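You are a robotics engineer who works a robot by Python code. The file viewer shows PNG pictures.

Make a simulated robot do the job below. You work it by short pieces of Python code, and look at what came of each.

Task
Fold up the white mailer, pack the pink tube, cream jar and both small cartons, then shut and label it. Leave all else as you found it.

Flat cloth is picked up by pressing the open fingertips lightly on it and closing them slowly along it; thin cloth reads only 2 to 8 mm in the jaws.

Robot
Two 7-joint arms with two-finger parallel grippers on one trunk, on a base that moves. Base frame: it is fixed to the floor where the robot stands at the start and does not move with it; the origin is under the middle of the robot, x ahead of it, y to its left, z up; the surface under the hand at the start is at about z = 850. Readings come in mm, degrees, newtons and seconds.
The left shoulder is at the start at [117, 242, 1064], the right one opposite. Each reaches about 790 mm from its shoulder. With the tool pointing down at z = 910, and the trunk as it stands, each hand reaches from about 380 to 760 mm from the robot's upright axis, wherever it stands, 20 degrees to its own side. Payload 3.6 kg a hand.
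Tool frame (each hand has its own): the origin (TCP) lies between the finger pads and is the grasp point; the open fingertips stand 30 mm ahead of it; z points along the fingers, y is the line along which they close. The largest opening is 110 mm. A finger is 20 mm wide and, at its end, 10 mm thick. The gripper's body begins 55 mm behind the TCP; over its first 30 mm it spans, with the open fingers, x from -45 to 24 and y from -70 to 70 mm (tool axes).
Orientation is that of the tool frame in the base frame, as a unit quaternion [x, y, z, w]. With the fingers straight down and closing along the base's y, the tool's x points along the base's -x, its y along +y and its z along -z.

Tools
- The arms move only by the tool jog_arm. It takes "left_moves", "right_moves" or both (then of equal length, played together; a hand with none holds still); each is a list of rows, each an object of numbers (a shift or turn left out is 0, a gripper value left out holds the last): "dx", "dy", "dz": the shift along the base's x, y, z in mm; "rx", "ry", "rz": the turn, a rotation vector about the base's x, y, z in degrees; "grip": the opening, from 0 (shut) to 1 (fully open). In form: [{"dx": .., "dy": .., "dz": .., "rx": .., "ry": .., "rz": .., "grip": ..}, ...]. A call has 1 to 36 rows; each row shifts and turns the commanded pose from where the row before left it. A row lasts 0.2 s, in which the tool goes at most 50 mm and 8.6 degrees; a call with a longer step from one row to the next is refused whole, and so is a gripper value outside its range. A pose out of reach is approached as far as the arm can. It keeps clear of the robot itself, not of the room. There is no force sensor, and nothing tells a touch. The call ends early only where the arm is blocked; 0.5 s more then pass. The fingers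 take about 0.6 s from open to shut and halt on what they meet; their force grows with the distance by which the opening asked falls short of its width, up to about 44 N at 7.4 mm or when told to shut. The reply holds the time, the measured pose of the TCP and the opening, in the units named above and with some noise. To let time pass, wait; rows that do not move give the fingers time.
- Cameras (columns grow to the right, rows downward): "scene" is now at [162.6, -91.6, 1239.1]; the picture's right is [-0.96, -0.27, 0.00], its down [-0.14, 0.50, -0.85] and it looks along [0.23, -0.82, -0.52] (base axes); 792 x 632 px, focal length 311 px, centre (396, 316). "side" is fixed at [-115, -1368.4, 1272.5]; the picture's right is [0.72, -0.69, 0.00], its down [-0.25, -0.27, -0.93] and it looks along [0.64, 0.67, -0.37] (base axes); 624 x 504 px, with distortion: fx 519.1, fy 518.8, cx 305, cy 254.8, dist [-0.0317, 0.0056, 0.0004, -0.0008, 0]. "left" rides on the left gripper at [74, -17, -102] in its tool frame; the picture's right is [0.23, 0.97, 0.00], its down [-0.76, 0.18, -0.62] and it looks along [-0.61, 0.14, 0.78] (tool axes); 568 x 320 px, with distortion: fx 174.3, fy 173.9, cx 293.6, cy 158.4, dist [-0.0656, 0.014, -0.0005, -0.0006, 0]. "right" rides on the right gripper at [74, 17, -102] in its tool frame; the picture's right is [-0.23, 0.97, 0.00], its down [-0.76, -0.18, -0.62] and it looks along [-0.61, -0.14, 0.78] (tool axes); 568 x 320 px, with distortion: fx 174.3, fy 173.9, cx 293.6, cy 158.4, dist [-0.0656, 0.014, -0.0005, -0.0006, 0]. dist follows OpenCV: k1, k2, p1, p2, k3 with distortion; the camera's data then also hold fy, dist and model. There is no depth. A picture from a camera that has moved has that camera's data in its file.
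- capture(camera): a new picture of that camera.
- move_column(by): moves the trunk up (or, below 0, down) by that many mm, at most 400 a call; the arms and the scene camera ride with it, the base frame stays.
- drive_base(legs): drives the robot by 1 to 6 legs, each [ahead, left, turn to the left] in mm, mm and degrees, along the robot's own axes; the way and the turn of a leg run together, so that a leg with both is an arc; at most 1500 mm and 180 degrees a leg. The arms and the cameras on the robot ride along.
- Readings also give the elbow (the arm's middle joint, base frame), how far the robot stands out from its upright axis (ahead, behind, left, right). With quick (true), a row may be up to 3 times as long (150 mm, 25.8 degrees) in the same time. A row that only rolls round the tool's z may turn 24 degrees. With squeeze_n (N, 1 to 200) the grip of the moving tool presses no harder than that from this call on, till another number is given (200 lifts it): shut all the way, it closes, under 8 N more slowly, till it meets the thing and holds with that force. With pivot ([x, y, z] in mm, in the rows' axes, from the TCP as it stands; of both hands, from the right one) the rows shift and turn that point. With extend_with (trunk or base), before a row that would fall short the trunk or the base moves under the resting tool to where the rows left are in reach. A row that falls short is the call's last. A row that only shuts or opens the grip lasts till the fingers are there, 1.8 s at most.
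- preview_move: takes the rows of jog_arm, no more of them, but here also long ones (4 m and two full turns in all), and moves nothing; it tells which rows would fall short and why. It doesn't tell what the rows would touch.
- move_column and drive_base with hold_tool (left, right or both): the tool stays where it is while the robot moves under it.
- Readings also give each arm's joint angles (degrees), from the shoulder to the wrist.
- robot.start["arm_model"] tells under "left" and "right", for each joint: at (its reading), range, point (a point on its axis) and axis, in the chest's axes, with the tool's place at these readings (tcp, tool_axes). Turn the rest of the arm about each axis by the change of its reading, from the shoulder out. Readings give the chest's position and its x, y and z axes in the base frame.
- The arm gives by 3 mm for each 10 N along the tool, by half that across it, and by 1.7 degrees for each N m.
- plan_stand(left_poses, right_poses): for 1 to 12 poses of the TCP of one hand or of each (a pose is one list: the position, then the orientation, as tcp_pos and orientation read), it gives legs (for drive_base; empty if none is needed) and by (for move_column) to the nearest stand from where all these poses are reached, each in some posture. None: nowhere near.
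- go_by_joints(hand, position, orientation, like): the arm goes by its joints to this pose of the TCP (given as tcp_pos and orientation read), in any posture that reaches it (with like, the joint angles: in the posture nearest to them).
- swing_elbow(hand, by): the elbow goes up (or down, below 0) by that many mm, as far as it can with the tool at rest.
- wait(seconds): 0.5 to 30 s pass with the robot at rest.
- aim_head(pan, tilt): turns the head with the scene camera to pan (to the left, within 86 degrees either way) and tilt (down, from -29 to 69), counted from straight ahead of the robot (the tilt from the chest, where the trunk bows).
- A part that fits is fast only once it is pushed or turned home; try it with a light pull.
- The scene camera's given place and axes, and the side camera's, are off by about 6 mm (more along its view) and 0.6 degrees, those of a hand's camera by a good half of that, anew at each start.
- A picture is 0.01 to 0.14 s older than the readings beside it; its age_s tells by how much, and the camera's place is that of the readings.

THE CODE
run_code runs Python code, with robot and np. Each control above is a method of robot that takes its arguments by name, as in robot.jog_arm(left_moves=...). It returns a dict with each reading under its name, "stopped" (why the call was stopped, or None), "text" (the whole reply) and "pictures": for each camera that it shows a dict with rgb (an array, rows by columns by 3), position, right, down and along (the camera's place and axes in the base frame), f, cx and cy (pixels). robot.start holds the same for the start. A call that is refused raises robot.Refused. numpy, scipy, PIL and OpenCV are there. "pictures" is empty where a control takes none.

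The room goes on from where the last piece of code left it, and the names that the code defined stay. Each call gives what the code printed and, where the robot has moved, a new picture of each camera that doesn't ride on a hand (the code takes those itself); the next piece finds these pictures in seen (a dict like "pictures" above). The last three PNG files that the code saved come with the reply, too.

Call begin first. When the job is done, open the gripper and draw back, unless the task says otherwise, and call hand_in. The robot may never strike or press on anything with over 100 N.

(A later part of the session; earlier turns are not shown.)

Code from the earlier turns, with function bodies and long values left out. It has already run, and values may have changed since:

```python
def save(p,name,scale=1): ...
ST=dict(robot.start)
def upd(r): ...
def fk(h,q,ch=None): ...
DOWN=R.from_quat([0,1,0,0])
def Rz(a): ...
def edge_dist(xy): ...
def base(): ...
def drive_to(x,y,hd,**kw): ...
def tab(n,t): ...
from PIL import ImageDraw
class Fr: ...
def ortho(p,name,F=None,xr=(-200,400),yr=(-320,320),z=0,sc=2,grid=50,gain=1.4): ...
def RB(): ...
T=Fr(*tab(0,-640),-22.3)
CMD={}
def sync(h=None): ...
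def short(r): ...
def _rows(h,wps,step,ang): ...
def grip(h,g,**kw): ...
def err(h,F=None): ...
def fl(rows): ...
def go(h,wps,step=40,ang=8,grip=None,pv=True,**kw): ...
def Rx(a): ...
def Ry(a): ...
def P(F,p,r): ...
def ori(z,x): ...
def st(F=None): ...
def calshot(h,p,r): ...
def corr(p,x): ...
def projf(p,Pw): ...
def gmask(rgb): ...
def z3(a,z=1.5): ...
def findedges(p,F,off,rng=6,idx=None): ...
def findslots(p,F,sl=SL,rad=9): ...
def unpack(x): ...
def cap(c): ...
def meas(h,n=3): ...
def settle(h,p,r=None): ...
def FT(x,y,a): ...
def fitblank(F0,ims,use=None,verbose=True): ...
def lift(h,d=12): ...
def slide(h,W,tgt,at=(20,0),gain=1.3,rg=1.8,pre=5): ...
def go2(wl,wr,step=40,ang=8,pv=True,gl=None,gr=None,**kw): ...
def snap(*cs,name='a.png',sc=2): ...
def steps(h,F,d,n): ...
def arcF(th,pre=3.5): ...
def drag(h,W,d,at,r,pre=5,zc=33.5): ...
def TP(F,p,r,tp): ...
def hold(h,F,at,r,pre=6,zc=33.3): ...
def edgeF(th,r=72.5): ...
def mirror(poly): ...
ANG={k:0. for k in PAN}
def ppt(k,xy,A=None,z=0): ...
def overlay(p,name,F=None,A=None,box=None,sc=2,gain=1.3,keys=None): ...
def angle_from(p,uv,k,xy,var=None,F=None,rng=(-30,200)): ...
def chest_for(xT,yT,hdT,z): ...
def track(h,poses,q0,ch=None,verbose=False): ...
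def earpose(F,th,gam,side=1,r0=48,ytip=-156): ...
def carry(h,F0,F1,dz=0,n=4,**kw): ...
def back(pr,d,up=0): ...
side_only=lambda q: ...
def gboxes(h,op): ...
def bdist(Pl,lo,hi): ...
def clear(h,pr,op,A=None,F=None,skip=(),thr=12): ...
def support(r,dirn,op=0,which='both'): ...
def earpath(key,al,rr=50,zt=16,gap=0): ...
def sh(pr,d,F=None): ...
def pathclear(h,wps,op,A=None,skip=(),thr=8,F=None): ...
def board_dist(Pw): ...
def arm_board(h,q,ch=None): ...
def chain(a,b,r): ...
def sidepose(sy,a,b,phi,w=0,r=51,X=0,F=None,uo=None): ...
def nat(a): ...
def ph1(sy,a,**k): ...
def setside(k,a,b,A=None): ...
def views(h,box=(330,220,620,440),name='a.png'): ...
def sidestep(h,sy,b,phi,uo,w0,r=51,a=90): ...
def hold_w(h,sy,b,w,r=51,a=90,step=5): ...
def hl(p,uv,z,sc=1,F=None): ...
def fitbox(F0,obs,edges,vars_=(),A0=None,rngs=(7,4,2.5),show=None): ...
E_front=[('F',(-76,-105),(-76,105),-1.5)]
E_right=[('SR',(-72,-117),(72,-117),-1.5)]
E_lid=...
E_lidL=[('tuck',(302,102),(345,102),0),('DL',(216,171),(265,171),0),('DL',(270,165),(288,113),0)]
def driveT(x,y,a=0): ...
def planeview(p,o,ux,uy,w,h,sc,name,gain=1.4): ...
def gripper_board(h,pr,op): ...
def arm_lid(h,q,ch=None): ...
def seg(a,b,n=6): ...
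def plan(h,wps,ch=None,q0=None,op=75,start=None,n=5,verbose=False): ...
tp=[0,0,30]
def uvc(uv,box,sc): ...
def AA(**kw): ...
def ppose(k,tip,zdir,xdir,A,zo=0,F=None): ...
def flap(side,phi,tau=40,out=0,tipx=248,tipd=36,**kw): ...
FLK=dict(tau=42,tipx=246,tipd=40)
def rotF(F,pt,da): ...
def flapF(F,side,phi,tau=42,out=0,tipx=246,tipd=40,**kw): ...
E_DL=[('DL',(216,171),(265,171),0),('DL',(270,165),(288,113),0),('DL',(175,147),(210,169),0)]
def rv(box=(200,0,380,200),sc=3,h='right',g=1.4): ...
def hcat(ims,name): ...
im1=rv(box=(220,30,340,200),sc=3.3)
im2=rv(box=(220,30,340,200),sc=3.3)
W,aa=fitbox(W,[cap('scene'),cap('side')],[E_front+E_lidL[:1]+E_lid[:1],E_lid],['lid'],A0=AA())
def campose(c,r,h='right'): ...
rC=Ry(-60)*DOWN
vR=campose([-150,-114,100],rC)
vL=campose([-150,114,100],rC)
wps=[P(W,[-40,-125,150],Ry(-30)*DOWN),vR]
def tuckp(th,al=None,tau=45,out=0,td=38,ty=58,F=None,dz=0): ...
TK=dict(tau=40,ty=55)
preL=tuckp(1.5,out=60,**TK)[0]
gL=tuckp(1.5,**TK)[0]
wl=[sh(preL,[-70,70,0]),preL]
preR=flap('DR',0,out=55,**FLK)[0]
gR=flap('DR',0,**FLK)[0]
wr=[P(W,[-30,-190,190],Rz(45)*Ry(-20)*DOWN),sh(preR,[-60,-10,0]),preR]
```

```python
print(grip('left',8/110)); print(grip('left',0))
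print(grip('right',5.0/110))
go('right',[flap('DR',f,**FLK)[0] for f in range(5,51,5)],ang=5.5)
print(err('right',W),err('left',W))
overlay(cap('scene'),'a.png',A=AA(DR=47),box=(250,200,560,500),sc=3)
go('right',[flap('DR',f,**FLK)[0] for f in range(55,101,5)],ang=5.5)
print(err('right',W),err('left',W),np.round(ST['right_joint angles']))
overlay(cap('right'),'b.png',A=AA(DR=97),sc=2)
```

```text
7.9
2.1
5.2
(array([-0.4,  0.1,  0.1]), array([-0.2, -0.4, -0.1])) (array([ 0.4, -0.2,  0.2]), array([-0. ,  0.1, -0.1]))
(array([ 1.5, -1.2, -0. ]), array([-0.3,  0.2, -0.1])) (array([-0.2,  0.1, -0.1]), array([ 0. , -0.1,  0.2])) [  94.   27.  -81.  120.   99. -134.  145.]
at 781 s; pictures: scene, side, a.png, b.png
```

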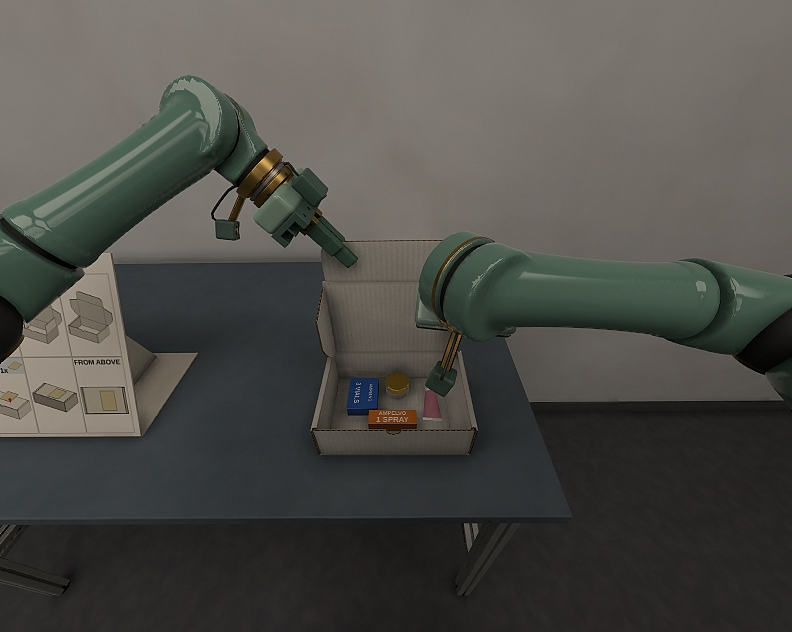

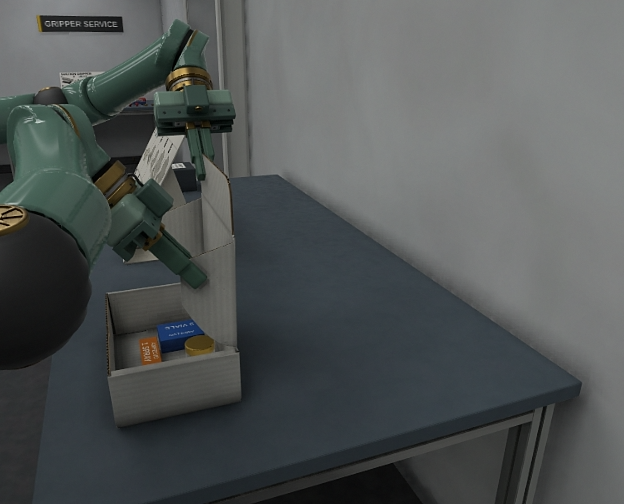

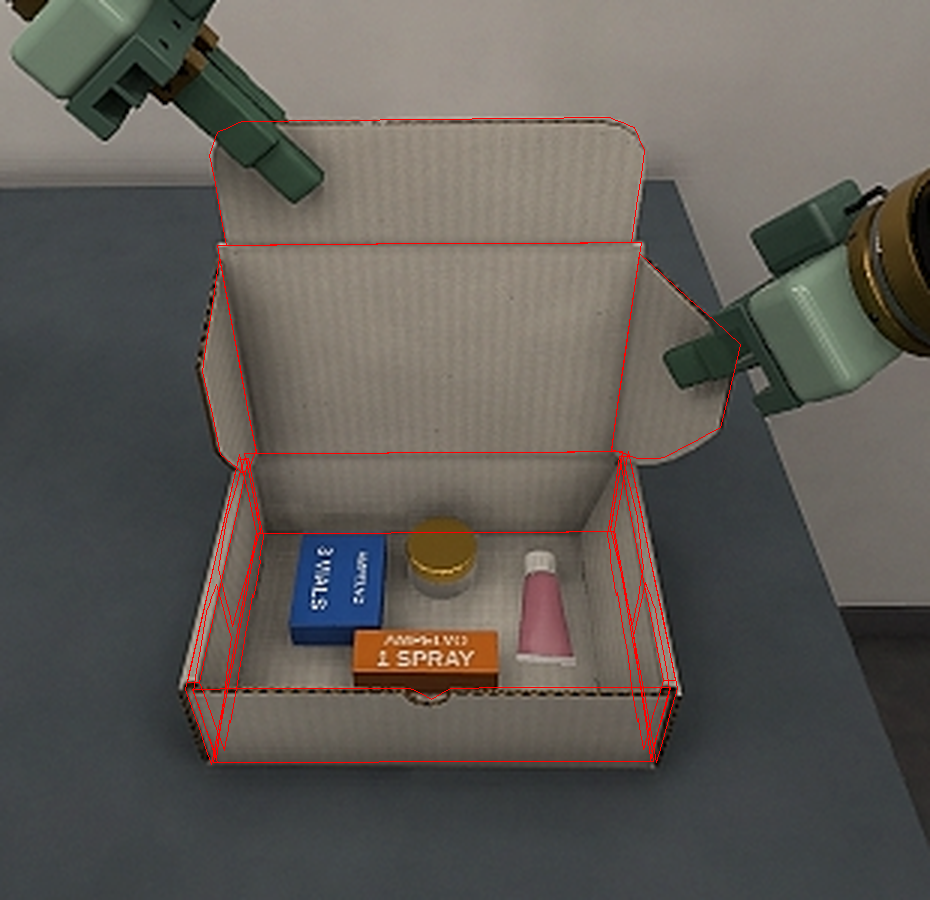

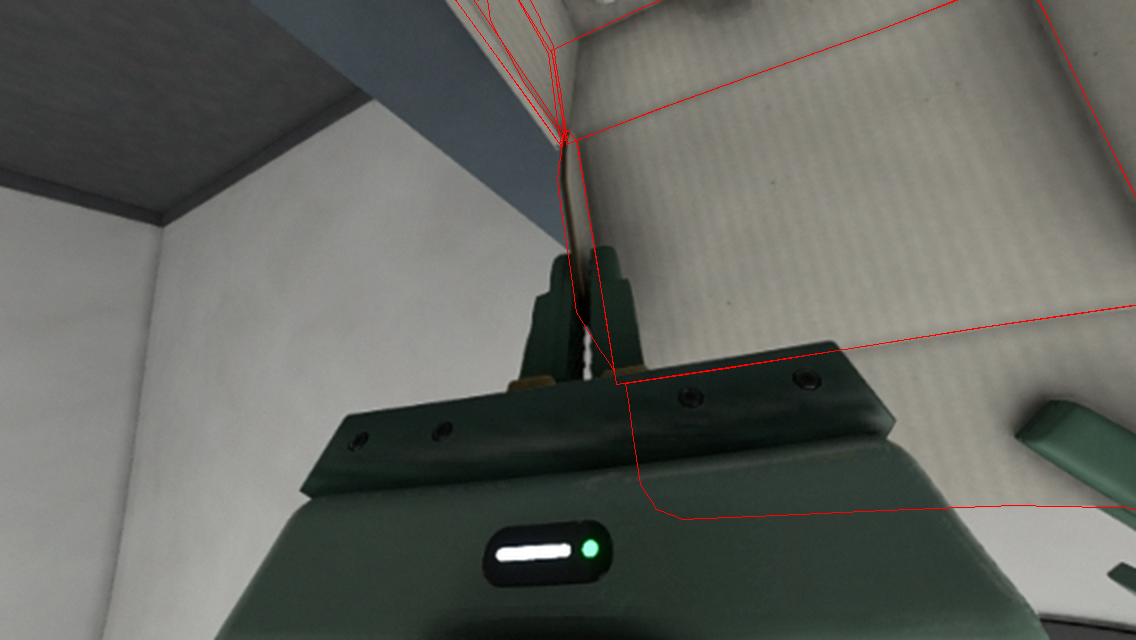

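```python
go('right',[flap('DR',f,**FLK)[0] for f in (105,110,115,120,125,130,133,136)],ang=5.5)
print(err('right',W),err('left',W),np.round(ST['right_joint angles']))
go('right',[flap('DR',f,**FLK)[0] for f in (130,122,114,106,98,91)],ang=8)
print(grip('right',34/110))
go('right',[flap('DR',91,out=55,**FLK)[0]],step=20)
print(grip('left',30/110))
go('left',[tuckp(1.5,out=60,**TK)[0]],step=20)
E_DR=[('DR',(216,-171),(265,-171),0),('DR',(270,-165),(288,-113),0),('DR',(175,-147),(210,-169),0)]
ps=cap('scene'); pR=cap('right'); pd=cap('side')
W,aa=fitbox(W,[ps,pR,pd],[E_front+E_lid[:1]+E_DL,E_DR,E_lid[:2]],['lid','DL','DR'],A0=AA(DR=90)); WBOX=W; ANG.update(aa)
overlay(ps,'a.png',box=(250,200,560,500),sc=3)
overlay(pR,'b.png',sc=2)
```

```text
(array([-1.2, -0.1, -0.4]), array([-0.1,  0.6, -0.1])) (array([-0.1,  1.3,  0.9]), array([-0.1, -0.3,  0.2])) [ 122.    4. -113.   94.  123. -120.  172.]
34.2
30.0
box at T [157.9  -5.8] -1.26 {'lid': np.float64(3.0), 'DL': np.float64(88.2), 'DR': np.float64(92.4)} [54, 15, 20] med 0.25
at 789 s; pictures: scene, side, a.png, b.png
```

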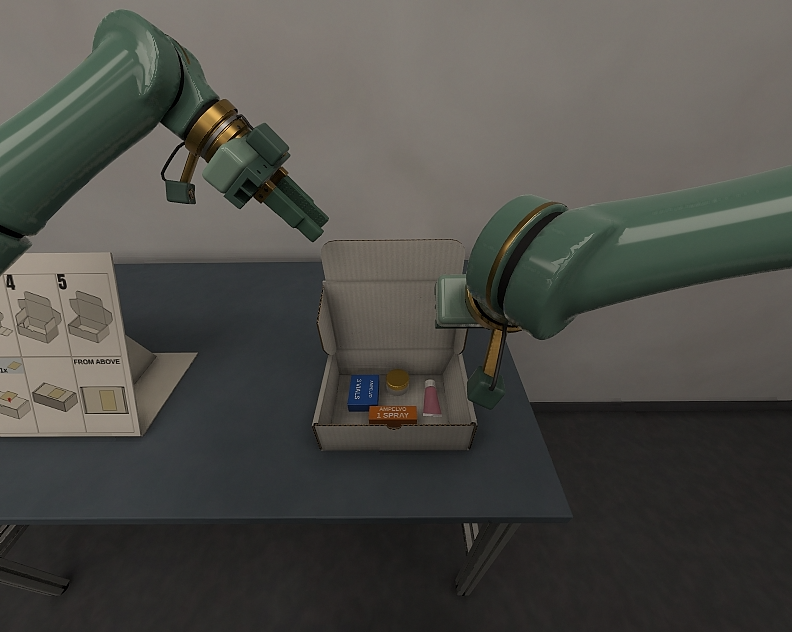

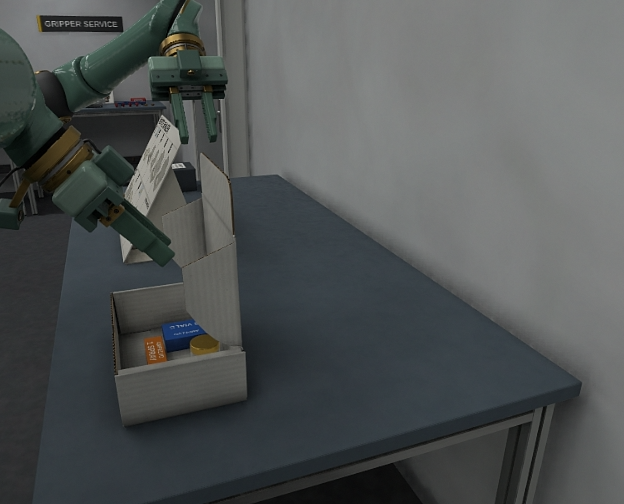

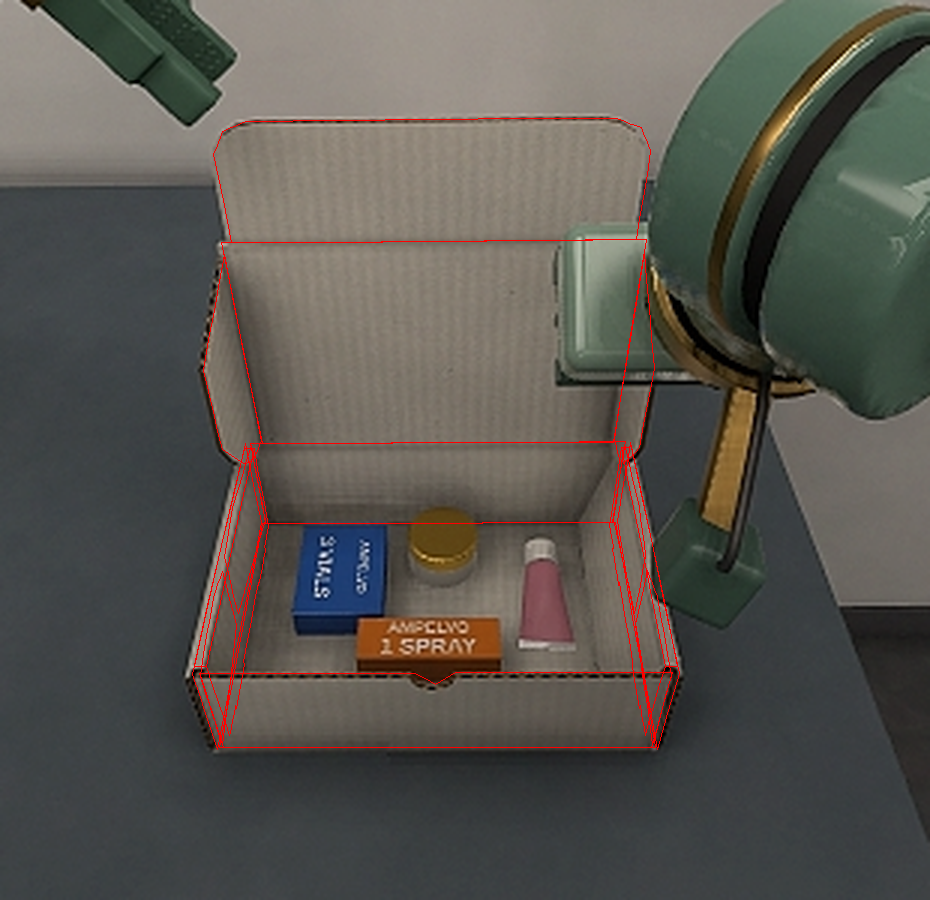

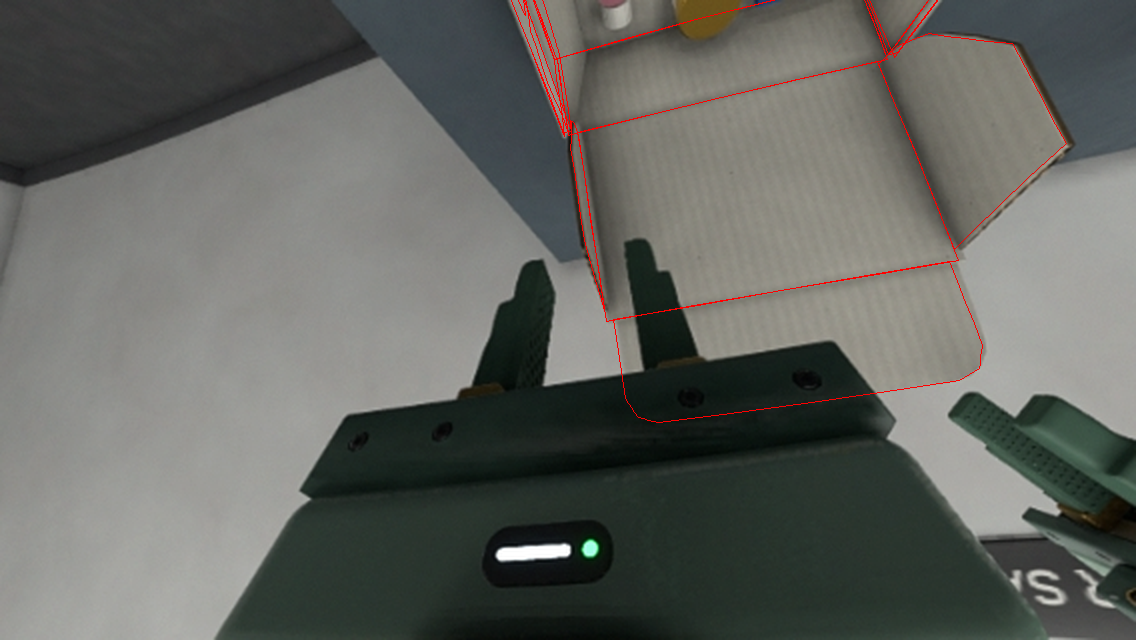

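```python
go('left',[TP(W,[0,230,300],Rz(-60)*Ry(-35)*DOWN,tp)])
go('right',[TP(W,[-50,-110,230],Rz(20)*Ry(-35)*DOWN,tp)])
driveT(-410,-5,0)
go('left',[TP(W,[-80,380,230],Rz(-10)*Ry(-20)*DOWN,tp)])
rC=Rz(45)*Ry(-58)*DOWN
vR=campose([-135,-114,86],rC); vL=campose([-135,114,86],rC)
up=[-30,0,50]
wps=[sh(vR,up),vR,sh(vR,up),sh(vL,up),vL]
print(plan('right',wps,op=10,verbose=True,n=3),pathclear('right',wps,10,thr=20))
```

```text
robot at T [-406.   -6.] 0.1
[ 90.  43. -77. 136.  76. -90.  90.] 8 [ -85. -440.  284.]
[ 72.  41. -75. 125.  50. -63.  63.] 19 [-100. -430.  209.]
[ 68.  39. -73. 120.  47. -59.  59.] 24 [-106. -424.  191.]
[ 64.  38. -72. 115.  45. -55.  54.] 29 [-110. -418.  175.]
[ 65.  39. -70. 120.  49. -61.  56.] 24 [-110. -421.  179.]
[ 66.  39. -67. 125.  52. -67.  59.] 19 [-108. -423.  185.]
[ 68.  17. -71. 113.  47. -77.  67.] 31 [ -65. -314.  166.]
[ 72.  -3. -75.  93.  42. -75.  70.] 20 [ -52. -205.  181.]
[ 71.  -2. -77.  89.  39. -69.  68.] 21 [ -54. -207.  177.]
[ 70.  -3. -79.  84.  36. -63.  65.] 20 [ -58. -206.  170.]
(8, 176, (198, 'tipA'), 29, array([ 70.,  -3., -79.,  84.,  36., -63.,  65.])) {}
at 794 s; pictures: scene, side
```

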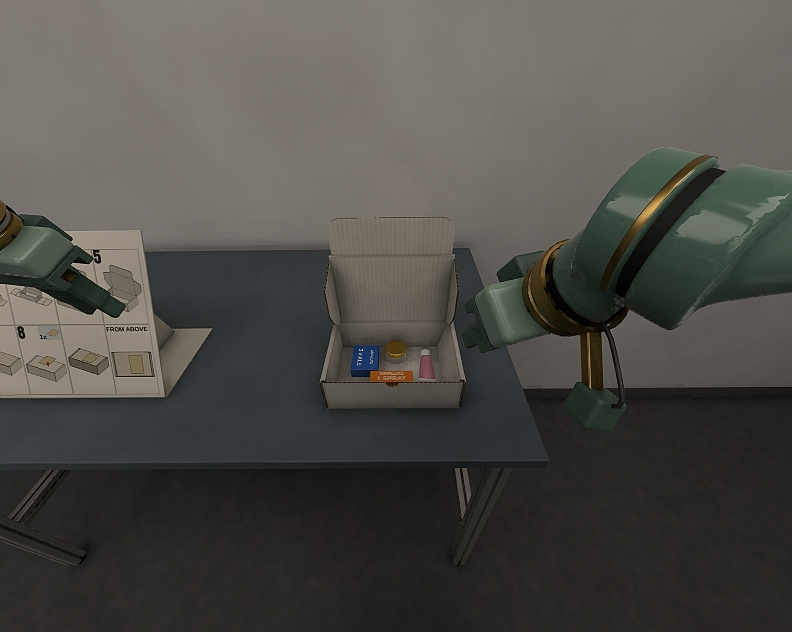

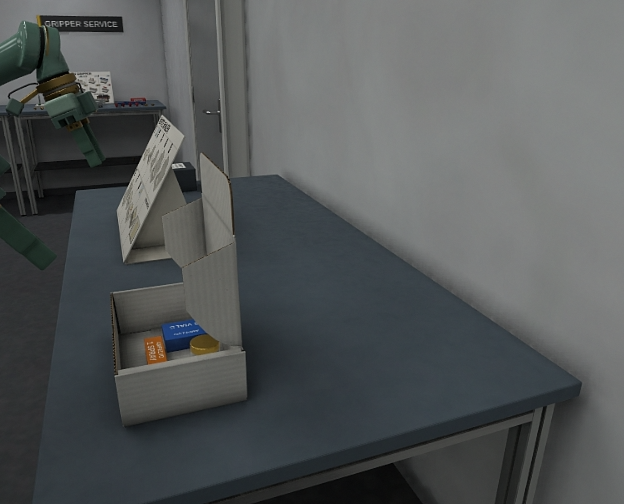

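```python
def endview(p,yc,sc=16,gain=1.5):
    im=planeview(p,W.w([-74,yc+18,92]),W.R.apply([0,-1,0]),np.array([0,0,-1.]),36,36,sc,None,gain); D=ImageDraw.Draw(im)
    for z in (70,75,80): D.line([0,(92-z)*sc,25,(92-z)*sc],fill=(255,0,0)); D.text((27,(92-z)*sc-5),str(z),fill=(255,255,0))
    for y in (-5,0,5): D.line([(18-y)*sc,0,(18-y)*sc,25],fill=(255,0,0)); D.text(((18-y)*sc-10,27),str(yc+y),fill=(255,255,0))
    return im
go('right',wps[:2],grip=10/110); upd(robot.wait(seconds=0.5)); pe1=cap('right')
go('right',wps[2:]); upd(robot.wait(seconds=0.5)); pe2=cap('right')
hcat([endview(pe2,114),endview(pe1,-114)],'a.png'); save(pe1,'b.png',2)
```

```text
at 800 s; pictures: scene, side, a.png, b.png
```

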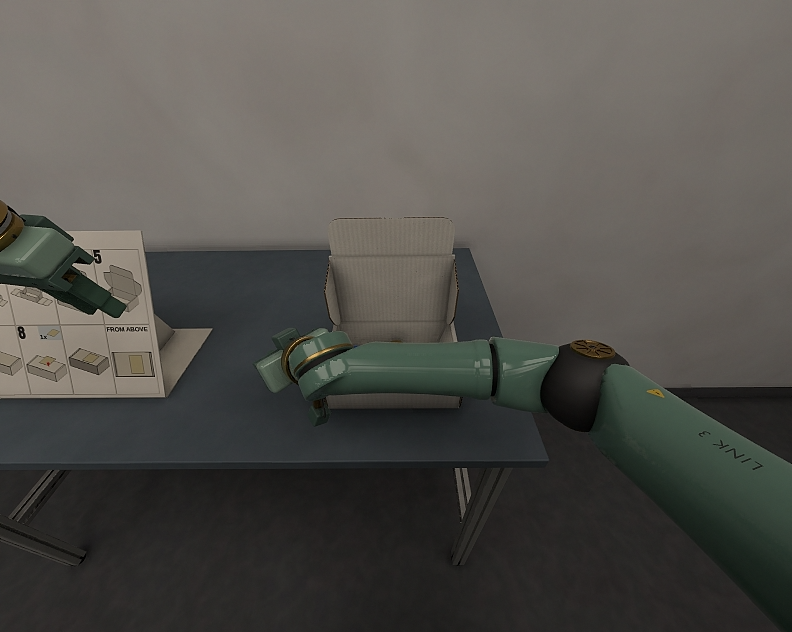

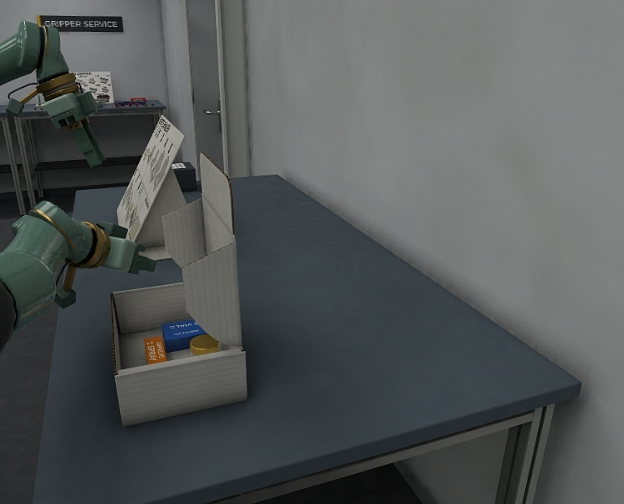

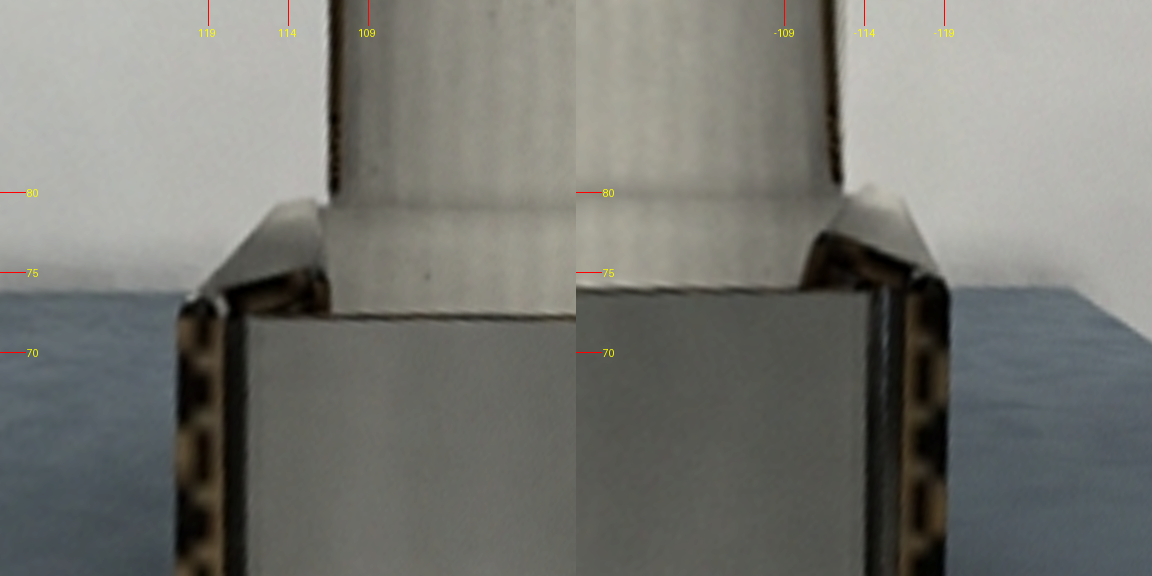

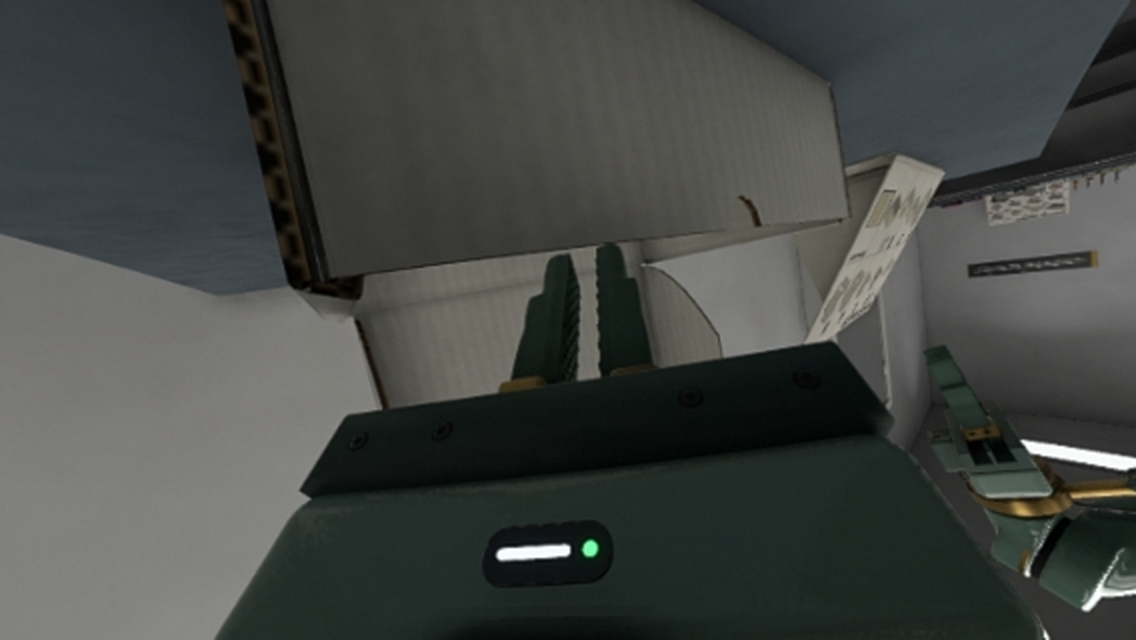

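```python
rW=Ry(-15)*DOWN
def relock(hold_s=0,x=-25):
    wps=[TP(W,[x-25,-114,110],rW,tp),TP(W,[x-18,-114,95],rW,tp)]
    go('right',wps,grip=52/110); settle('right',*wps[-1])
    g=TP(W,[x,-114,28],rW,tp); go('right',[g],step=15); settle('right',*g)
    print('lock',grip('right',0,squeeze_n=8),grip('right',0,squeeze_n=200),err('right',W))
    if hold_s: upd(robot.wait(seconds=hold_s))
def unclamp(x=-25):
    grip('right',14/110); grip('right',30/110)
    go('right',[TP(W,[x-20,-114,105],rW,tp)],step=20)
def viewR():
    vR=campose([-135,-114,86],rC)
    go('right',[sh(vR,[-20,0,55]),vR],grip=10/110); upd(robot.wait(seconds=0.5)); return cap('right')
def leaveR():
    vR=campose([-135,-114,86],rC); go('right',[sh(vR,[-30,0,60])])
print(clear('right',TP(W,[-25,-114,28],rW,tp),52,thr=20))
go('right',[sh(vL,up),sh(vR,up)])
w_=[TP(W,[-50,-114,110],rW,tp)]; print(pathclear('right',w_,52,thr=15))
relock(); im1=rv(box=(220,30,340,200),sc=3.3)
unclamp()
pe3=viewR(); t3=ST['clock']
hcat([endview(pe1,-114),endview(pe3,-114),im1],'a.png')
```

```text
[('DR', 'blk', 19)]
{}
lock 12.7 9.0 (array([-0.9, -2.3, -0.4]), array([-0.1, -0. ,  0.3]))
at 816 s; pictures: scene, side, a.png
```

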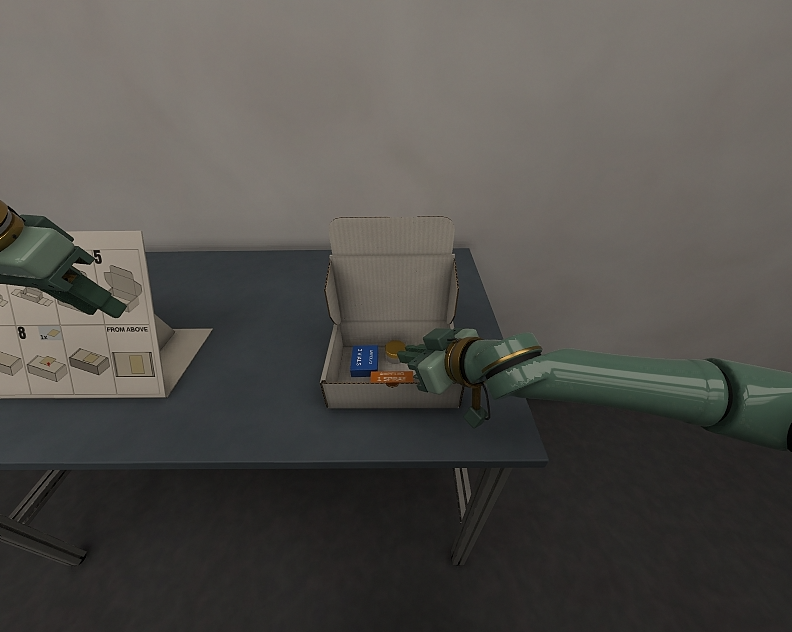

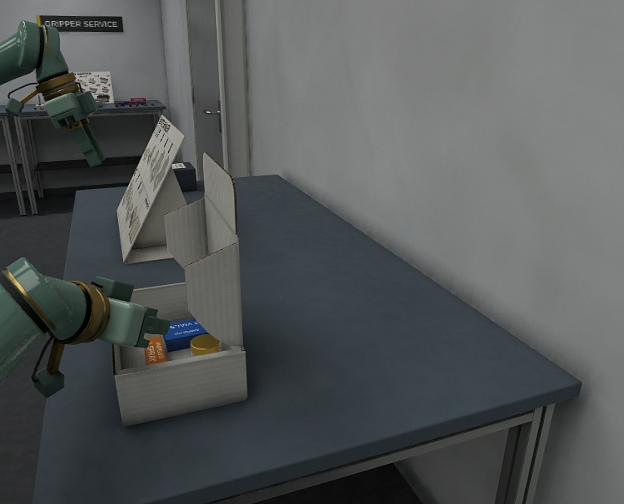

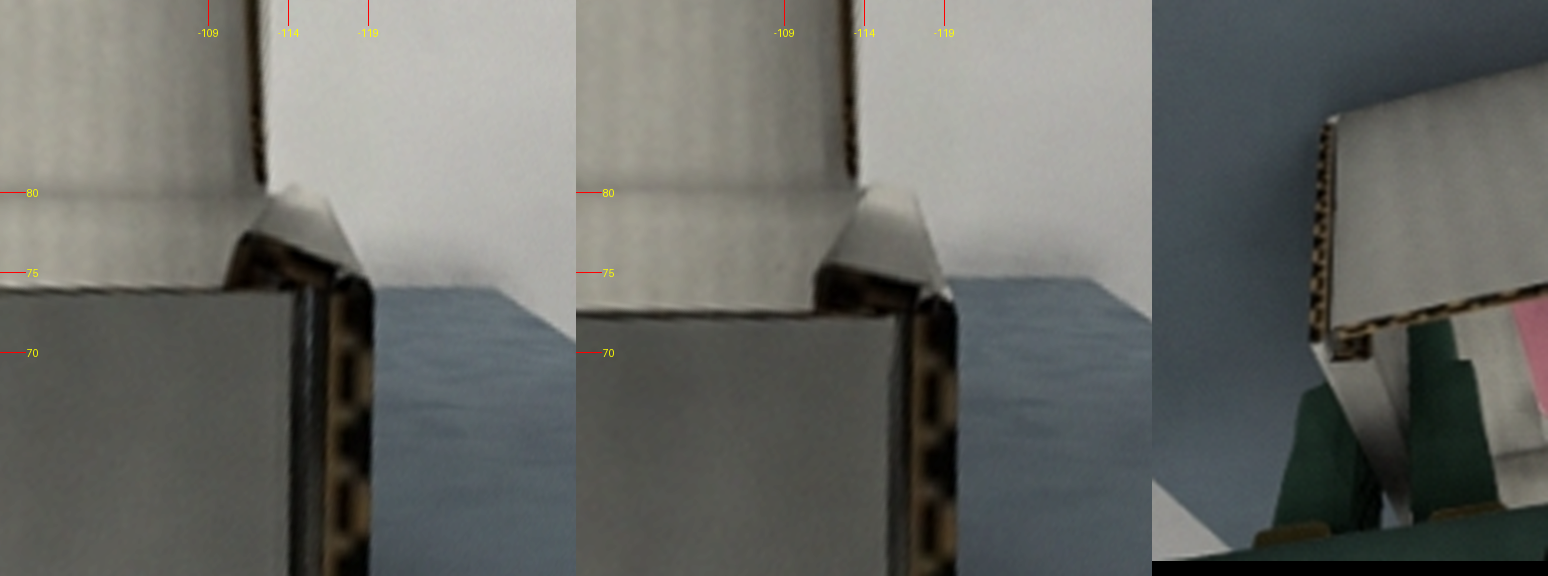

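```python
ims=[endview(pe3,-114,12)]
for i in range(3):
    upd(robot.wait(seconds=30)); ims.append(endview(cap('right'),-114,12))
hcat(ims,'a.png')
```

```text
at 906 s; pictures: scene, side, a.png
```

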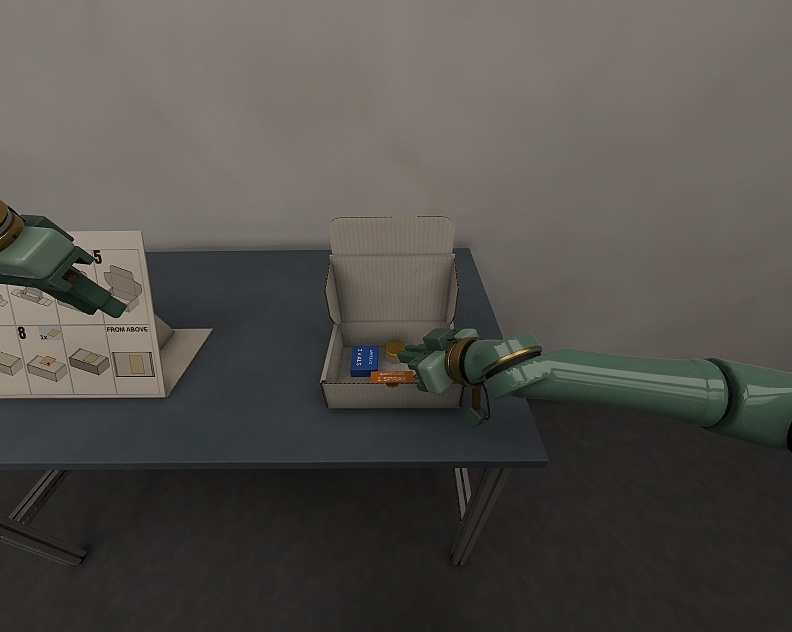

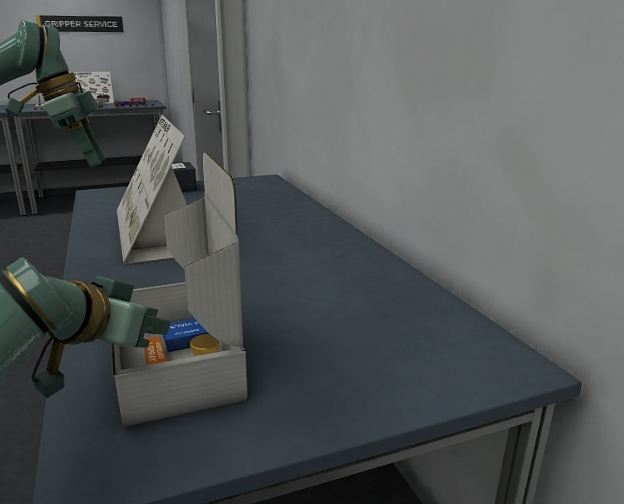

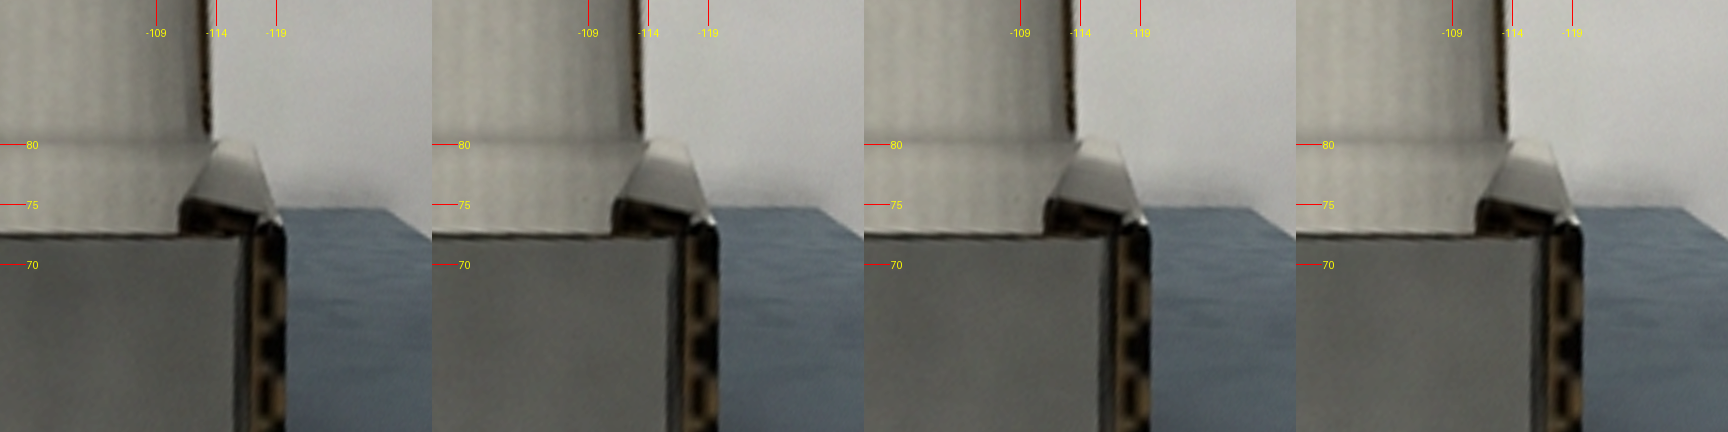

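```python
leaveR()
W,aa=fitbox(W,[cap('scene'),cap('side')],[E_front+E_lid[:1]+E_DL,E_lid[:2]+E_right],['lid'],A0=AA()); WBOX=W; ANG.update(aa)
pp=P(W,[-52,-106,125],DOWN)
print(clear('right',P(W,[-52,-106,105],DOWN),0,thr=20))
go('right',[P(W,[-75,-106,150],Ry(-15)*DOWN),pp],grip=0)
settle('right',*P(W,[-52,-106,116],DOWN))
settle('right',*P(W,[-52,-106,111],DOWN))
o=steps('right',W,[0,0,-1.5],9)
imp=rv(box=(220,30,340,200),sc=4); hcat([imp],'a.png')
```

```text
box at T [158.   -6.3] -1.35 {'lid': np.float64(2.0)} [51, 35] med 0.2
[('F', 'tipA', 14), ('F', 'tipB', 14), ('FR', 'tipA', 9), ('FR', 'tipB', 4), ('SR', 'tipA', 11), ('SR', 'tipB', 1), ('PR', 'tipA', 5), ('PR', 'tipB', 0), ('IR', 'tipA', 5), ('IR', 'tipB', 0), ('DR', 'blk', 20)]
[ -52.  -106.   109.5] [ -52.5 -103.1  109.3] [ 0.4 -0.3  0. ]
[ -52. -106.  108.] [ -51.9 -104.2  107.5] [ 0.4 -0.3  0. ]
[ -52.  -106.   106.5] [ -51.6 -104.2  107.1] [ 0.5 -0.2  0.1]
[ -52. -106.  105.] [ -52.8 -101.9  105.7] [ 0.3 -0.4  0.1]
[ -52.  -106.   103.5] [ -52.8 -102.   105.5] [ 0.4 -0.4  0. ]
[ -52. -106.  102.] [ -52.7 -102.1  105.2] [ 0.5 -0.4  0. ]
[ -52.  -106.   100.5] [ -52.7 -104.1  104.9] [ 0.5 -0.4  0. ]
[ -52. -106.   99.] [ -52.7 -104.1  104.7] [ 0.2 -0.5  0.1]
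[ -52.  -106.    97.5] [ -52.4 -103.9  103. ] [ 0.2 -0.5  0.1]
at 916 s; pictures: scene, side, a.png
```

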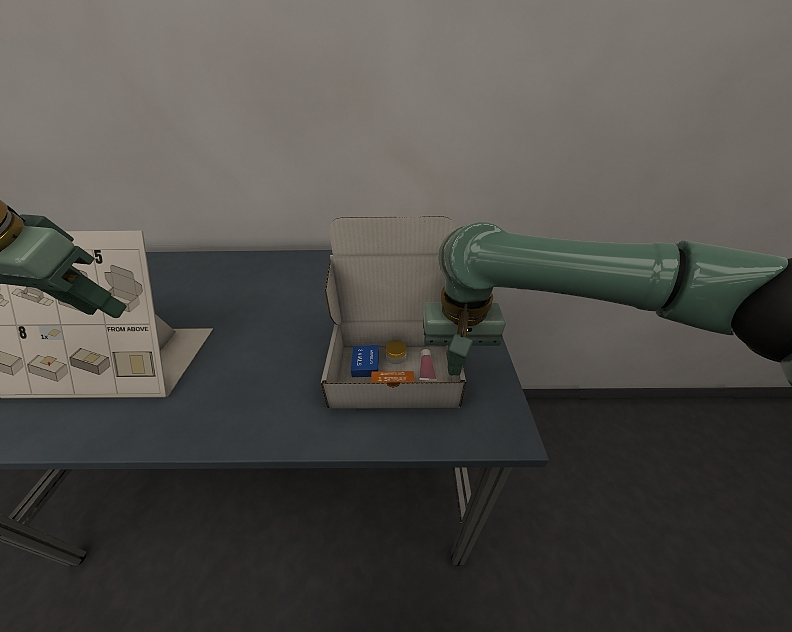

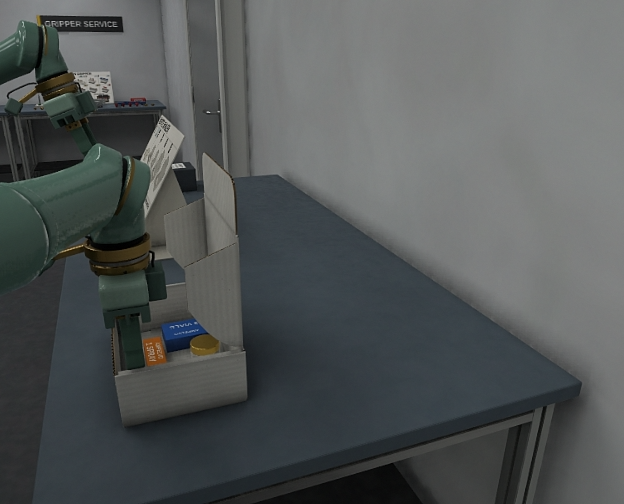

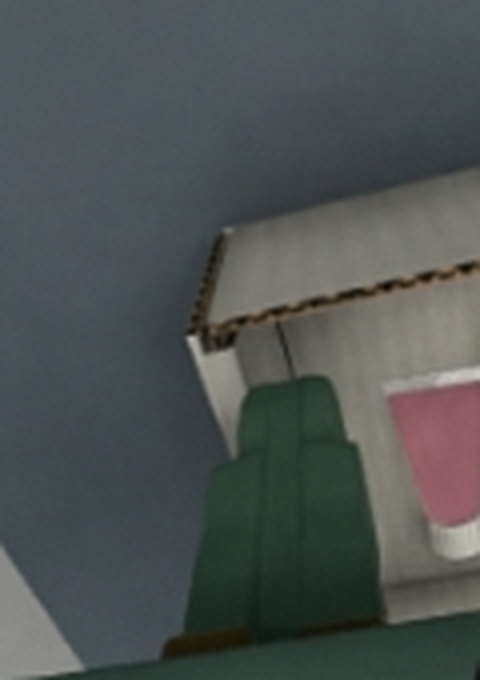

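```python
o=steps('right',W,[0,0,-1.0],2)
im1=rv(box=(220,30,340,200),sc=3.3)
upd(robot.wait(seconds=30)); print(err('right',W))
go('right',[P(W,[-52,-106,108],DOWN)],step=3,pv=False)
go('right',[P(W,[-52,-106,120],DOWN)],step=6,pv=False)
im2=rv(box=(220,30,340,200),sc=3.3)
go('right',[P(W,[-75,-106,150],Ry(-15)*DOWN)])
pe4=viewR()
hcat([endview(pe3,-114,14),endview(pe4,-114,14),im1,im2],'a.png')
```

```text
[ -52.  -106.    96.5] [ -52.4 -103.9  102.5] [ 0.3 -0.6  0.1]
[ -52.  -106.    95.5] [ -53.9 -103.5  102.2] [ 0.1 -0.7  0.1]
(array([ 0.5,  1.4, -1.4]), array([ 0. , -0.2,  0.1]))
at 953 s; pictures: scene, side, a.png
```

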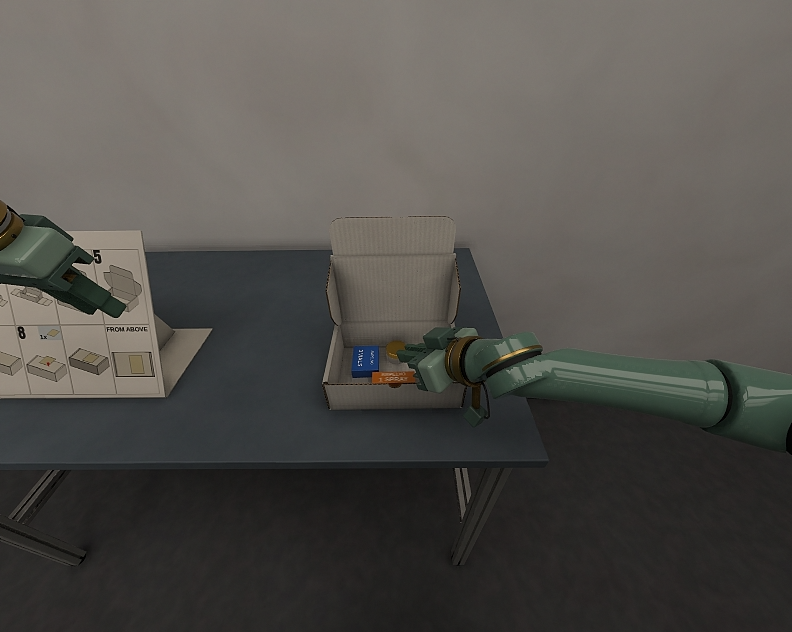

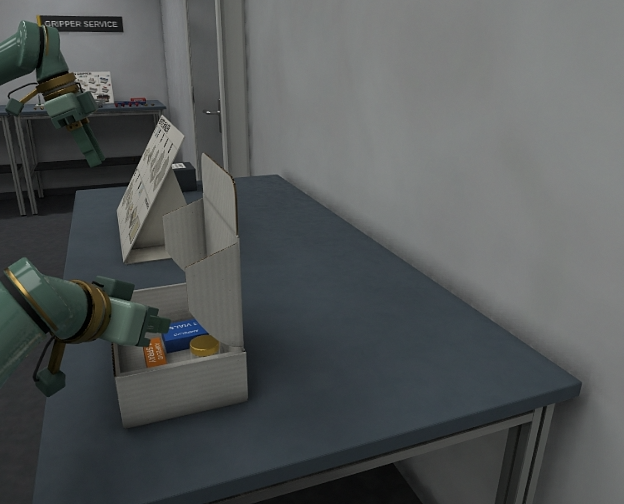

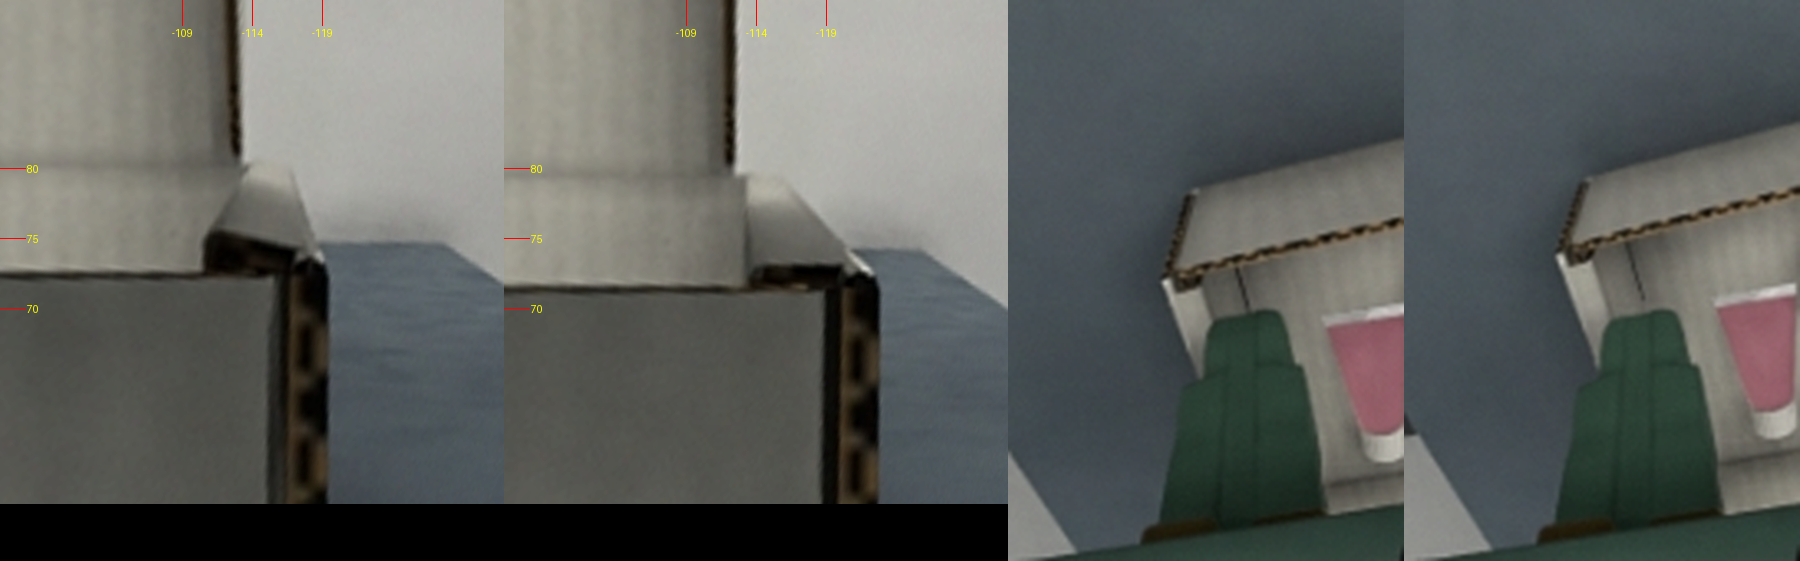

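```python
leaveR()
go('right',[TP(W,[-100,-260,160],Rz(40)*Ry(-30)*DOWN,tp)])
W,aa=fitbox(W,[cap('scene'),cap('side')],[E_front+E_lid[:1]+E_DL+E_DR,E_lid[:2]+E_right],['lid'],A0=AA()); WBOX=W; ANG.update(aa)
wl=[P(W,[-90,200,170],Ry(-15)*DOWN),P(W,[-75,106,150],Ry(-12)*DOWN),P(W,[-52,105.5,125],DOWN)]
print(plan('left',wl,op=0),pathclear('left',wl,0,thr=15))
go('left',wl,grip=0)
settle('left',*P(W,[-52,105.5,116],DOWN))
settle('left',*P(W,[-52,105.5,111],DOWN))
im0=rv(box=(240,30,380,200),sc=3.3,h='left')
o=steps('left',W,[0,0,-1.5],9)
im1=rv(box=(240,30,380,200),sc=3.3,h='left'); hcat([im0,im1],'a.png')
```

```text
box at T [156.7  -9.1] -0.42 {'lid': np.float64(1.9)} [64, 36] med 0.23
(24, 118, (143, 'tipA'), 11, array([ 100.,   26.,  -93.,   92.,  125., -106.,   99.])) {}
[-52.  105.5 109.5] [-51.2 107.  109.8] [-0.2  0.1 -0.1]
[-52.  105.5 108. ] [-51.6 106.2 108.8] [-0.2  0.1 -0.1]
[-52.  105.5 106.5] [-50.7 106.7 107.1] [-0.2  0.1 -0.1]
[-52.  105.5 105. ] [-50.6 106.6 106.6] [-0.2  0.1 -0.1]
[-52.  105.5 103.5] [-52.7 104.7 106.4] [-0.3 -0.1 -0.1]
[-52.  105.5 102. ] [-51.  106.  105.9] [-0.3 -0.2  0.1]
[-52.  105.5 100.5] [-51.  106.  105.6] [-0.3 -0.2  0.1]
[-52.  105.5  99. ] [-51.1 106.1 103.8] [-0.3 -0.2  0.1]
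[-52.  105.5  97.5] [-51.2 105.5 103.4] [-0.2 -0.2  0.1]
at 963 s; pictures: scene, side, a.png
```

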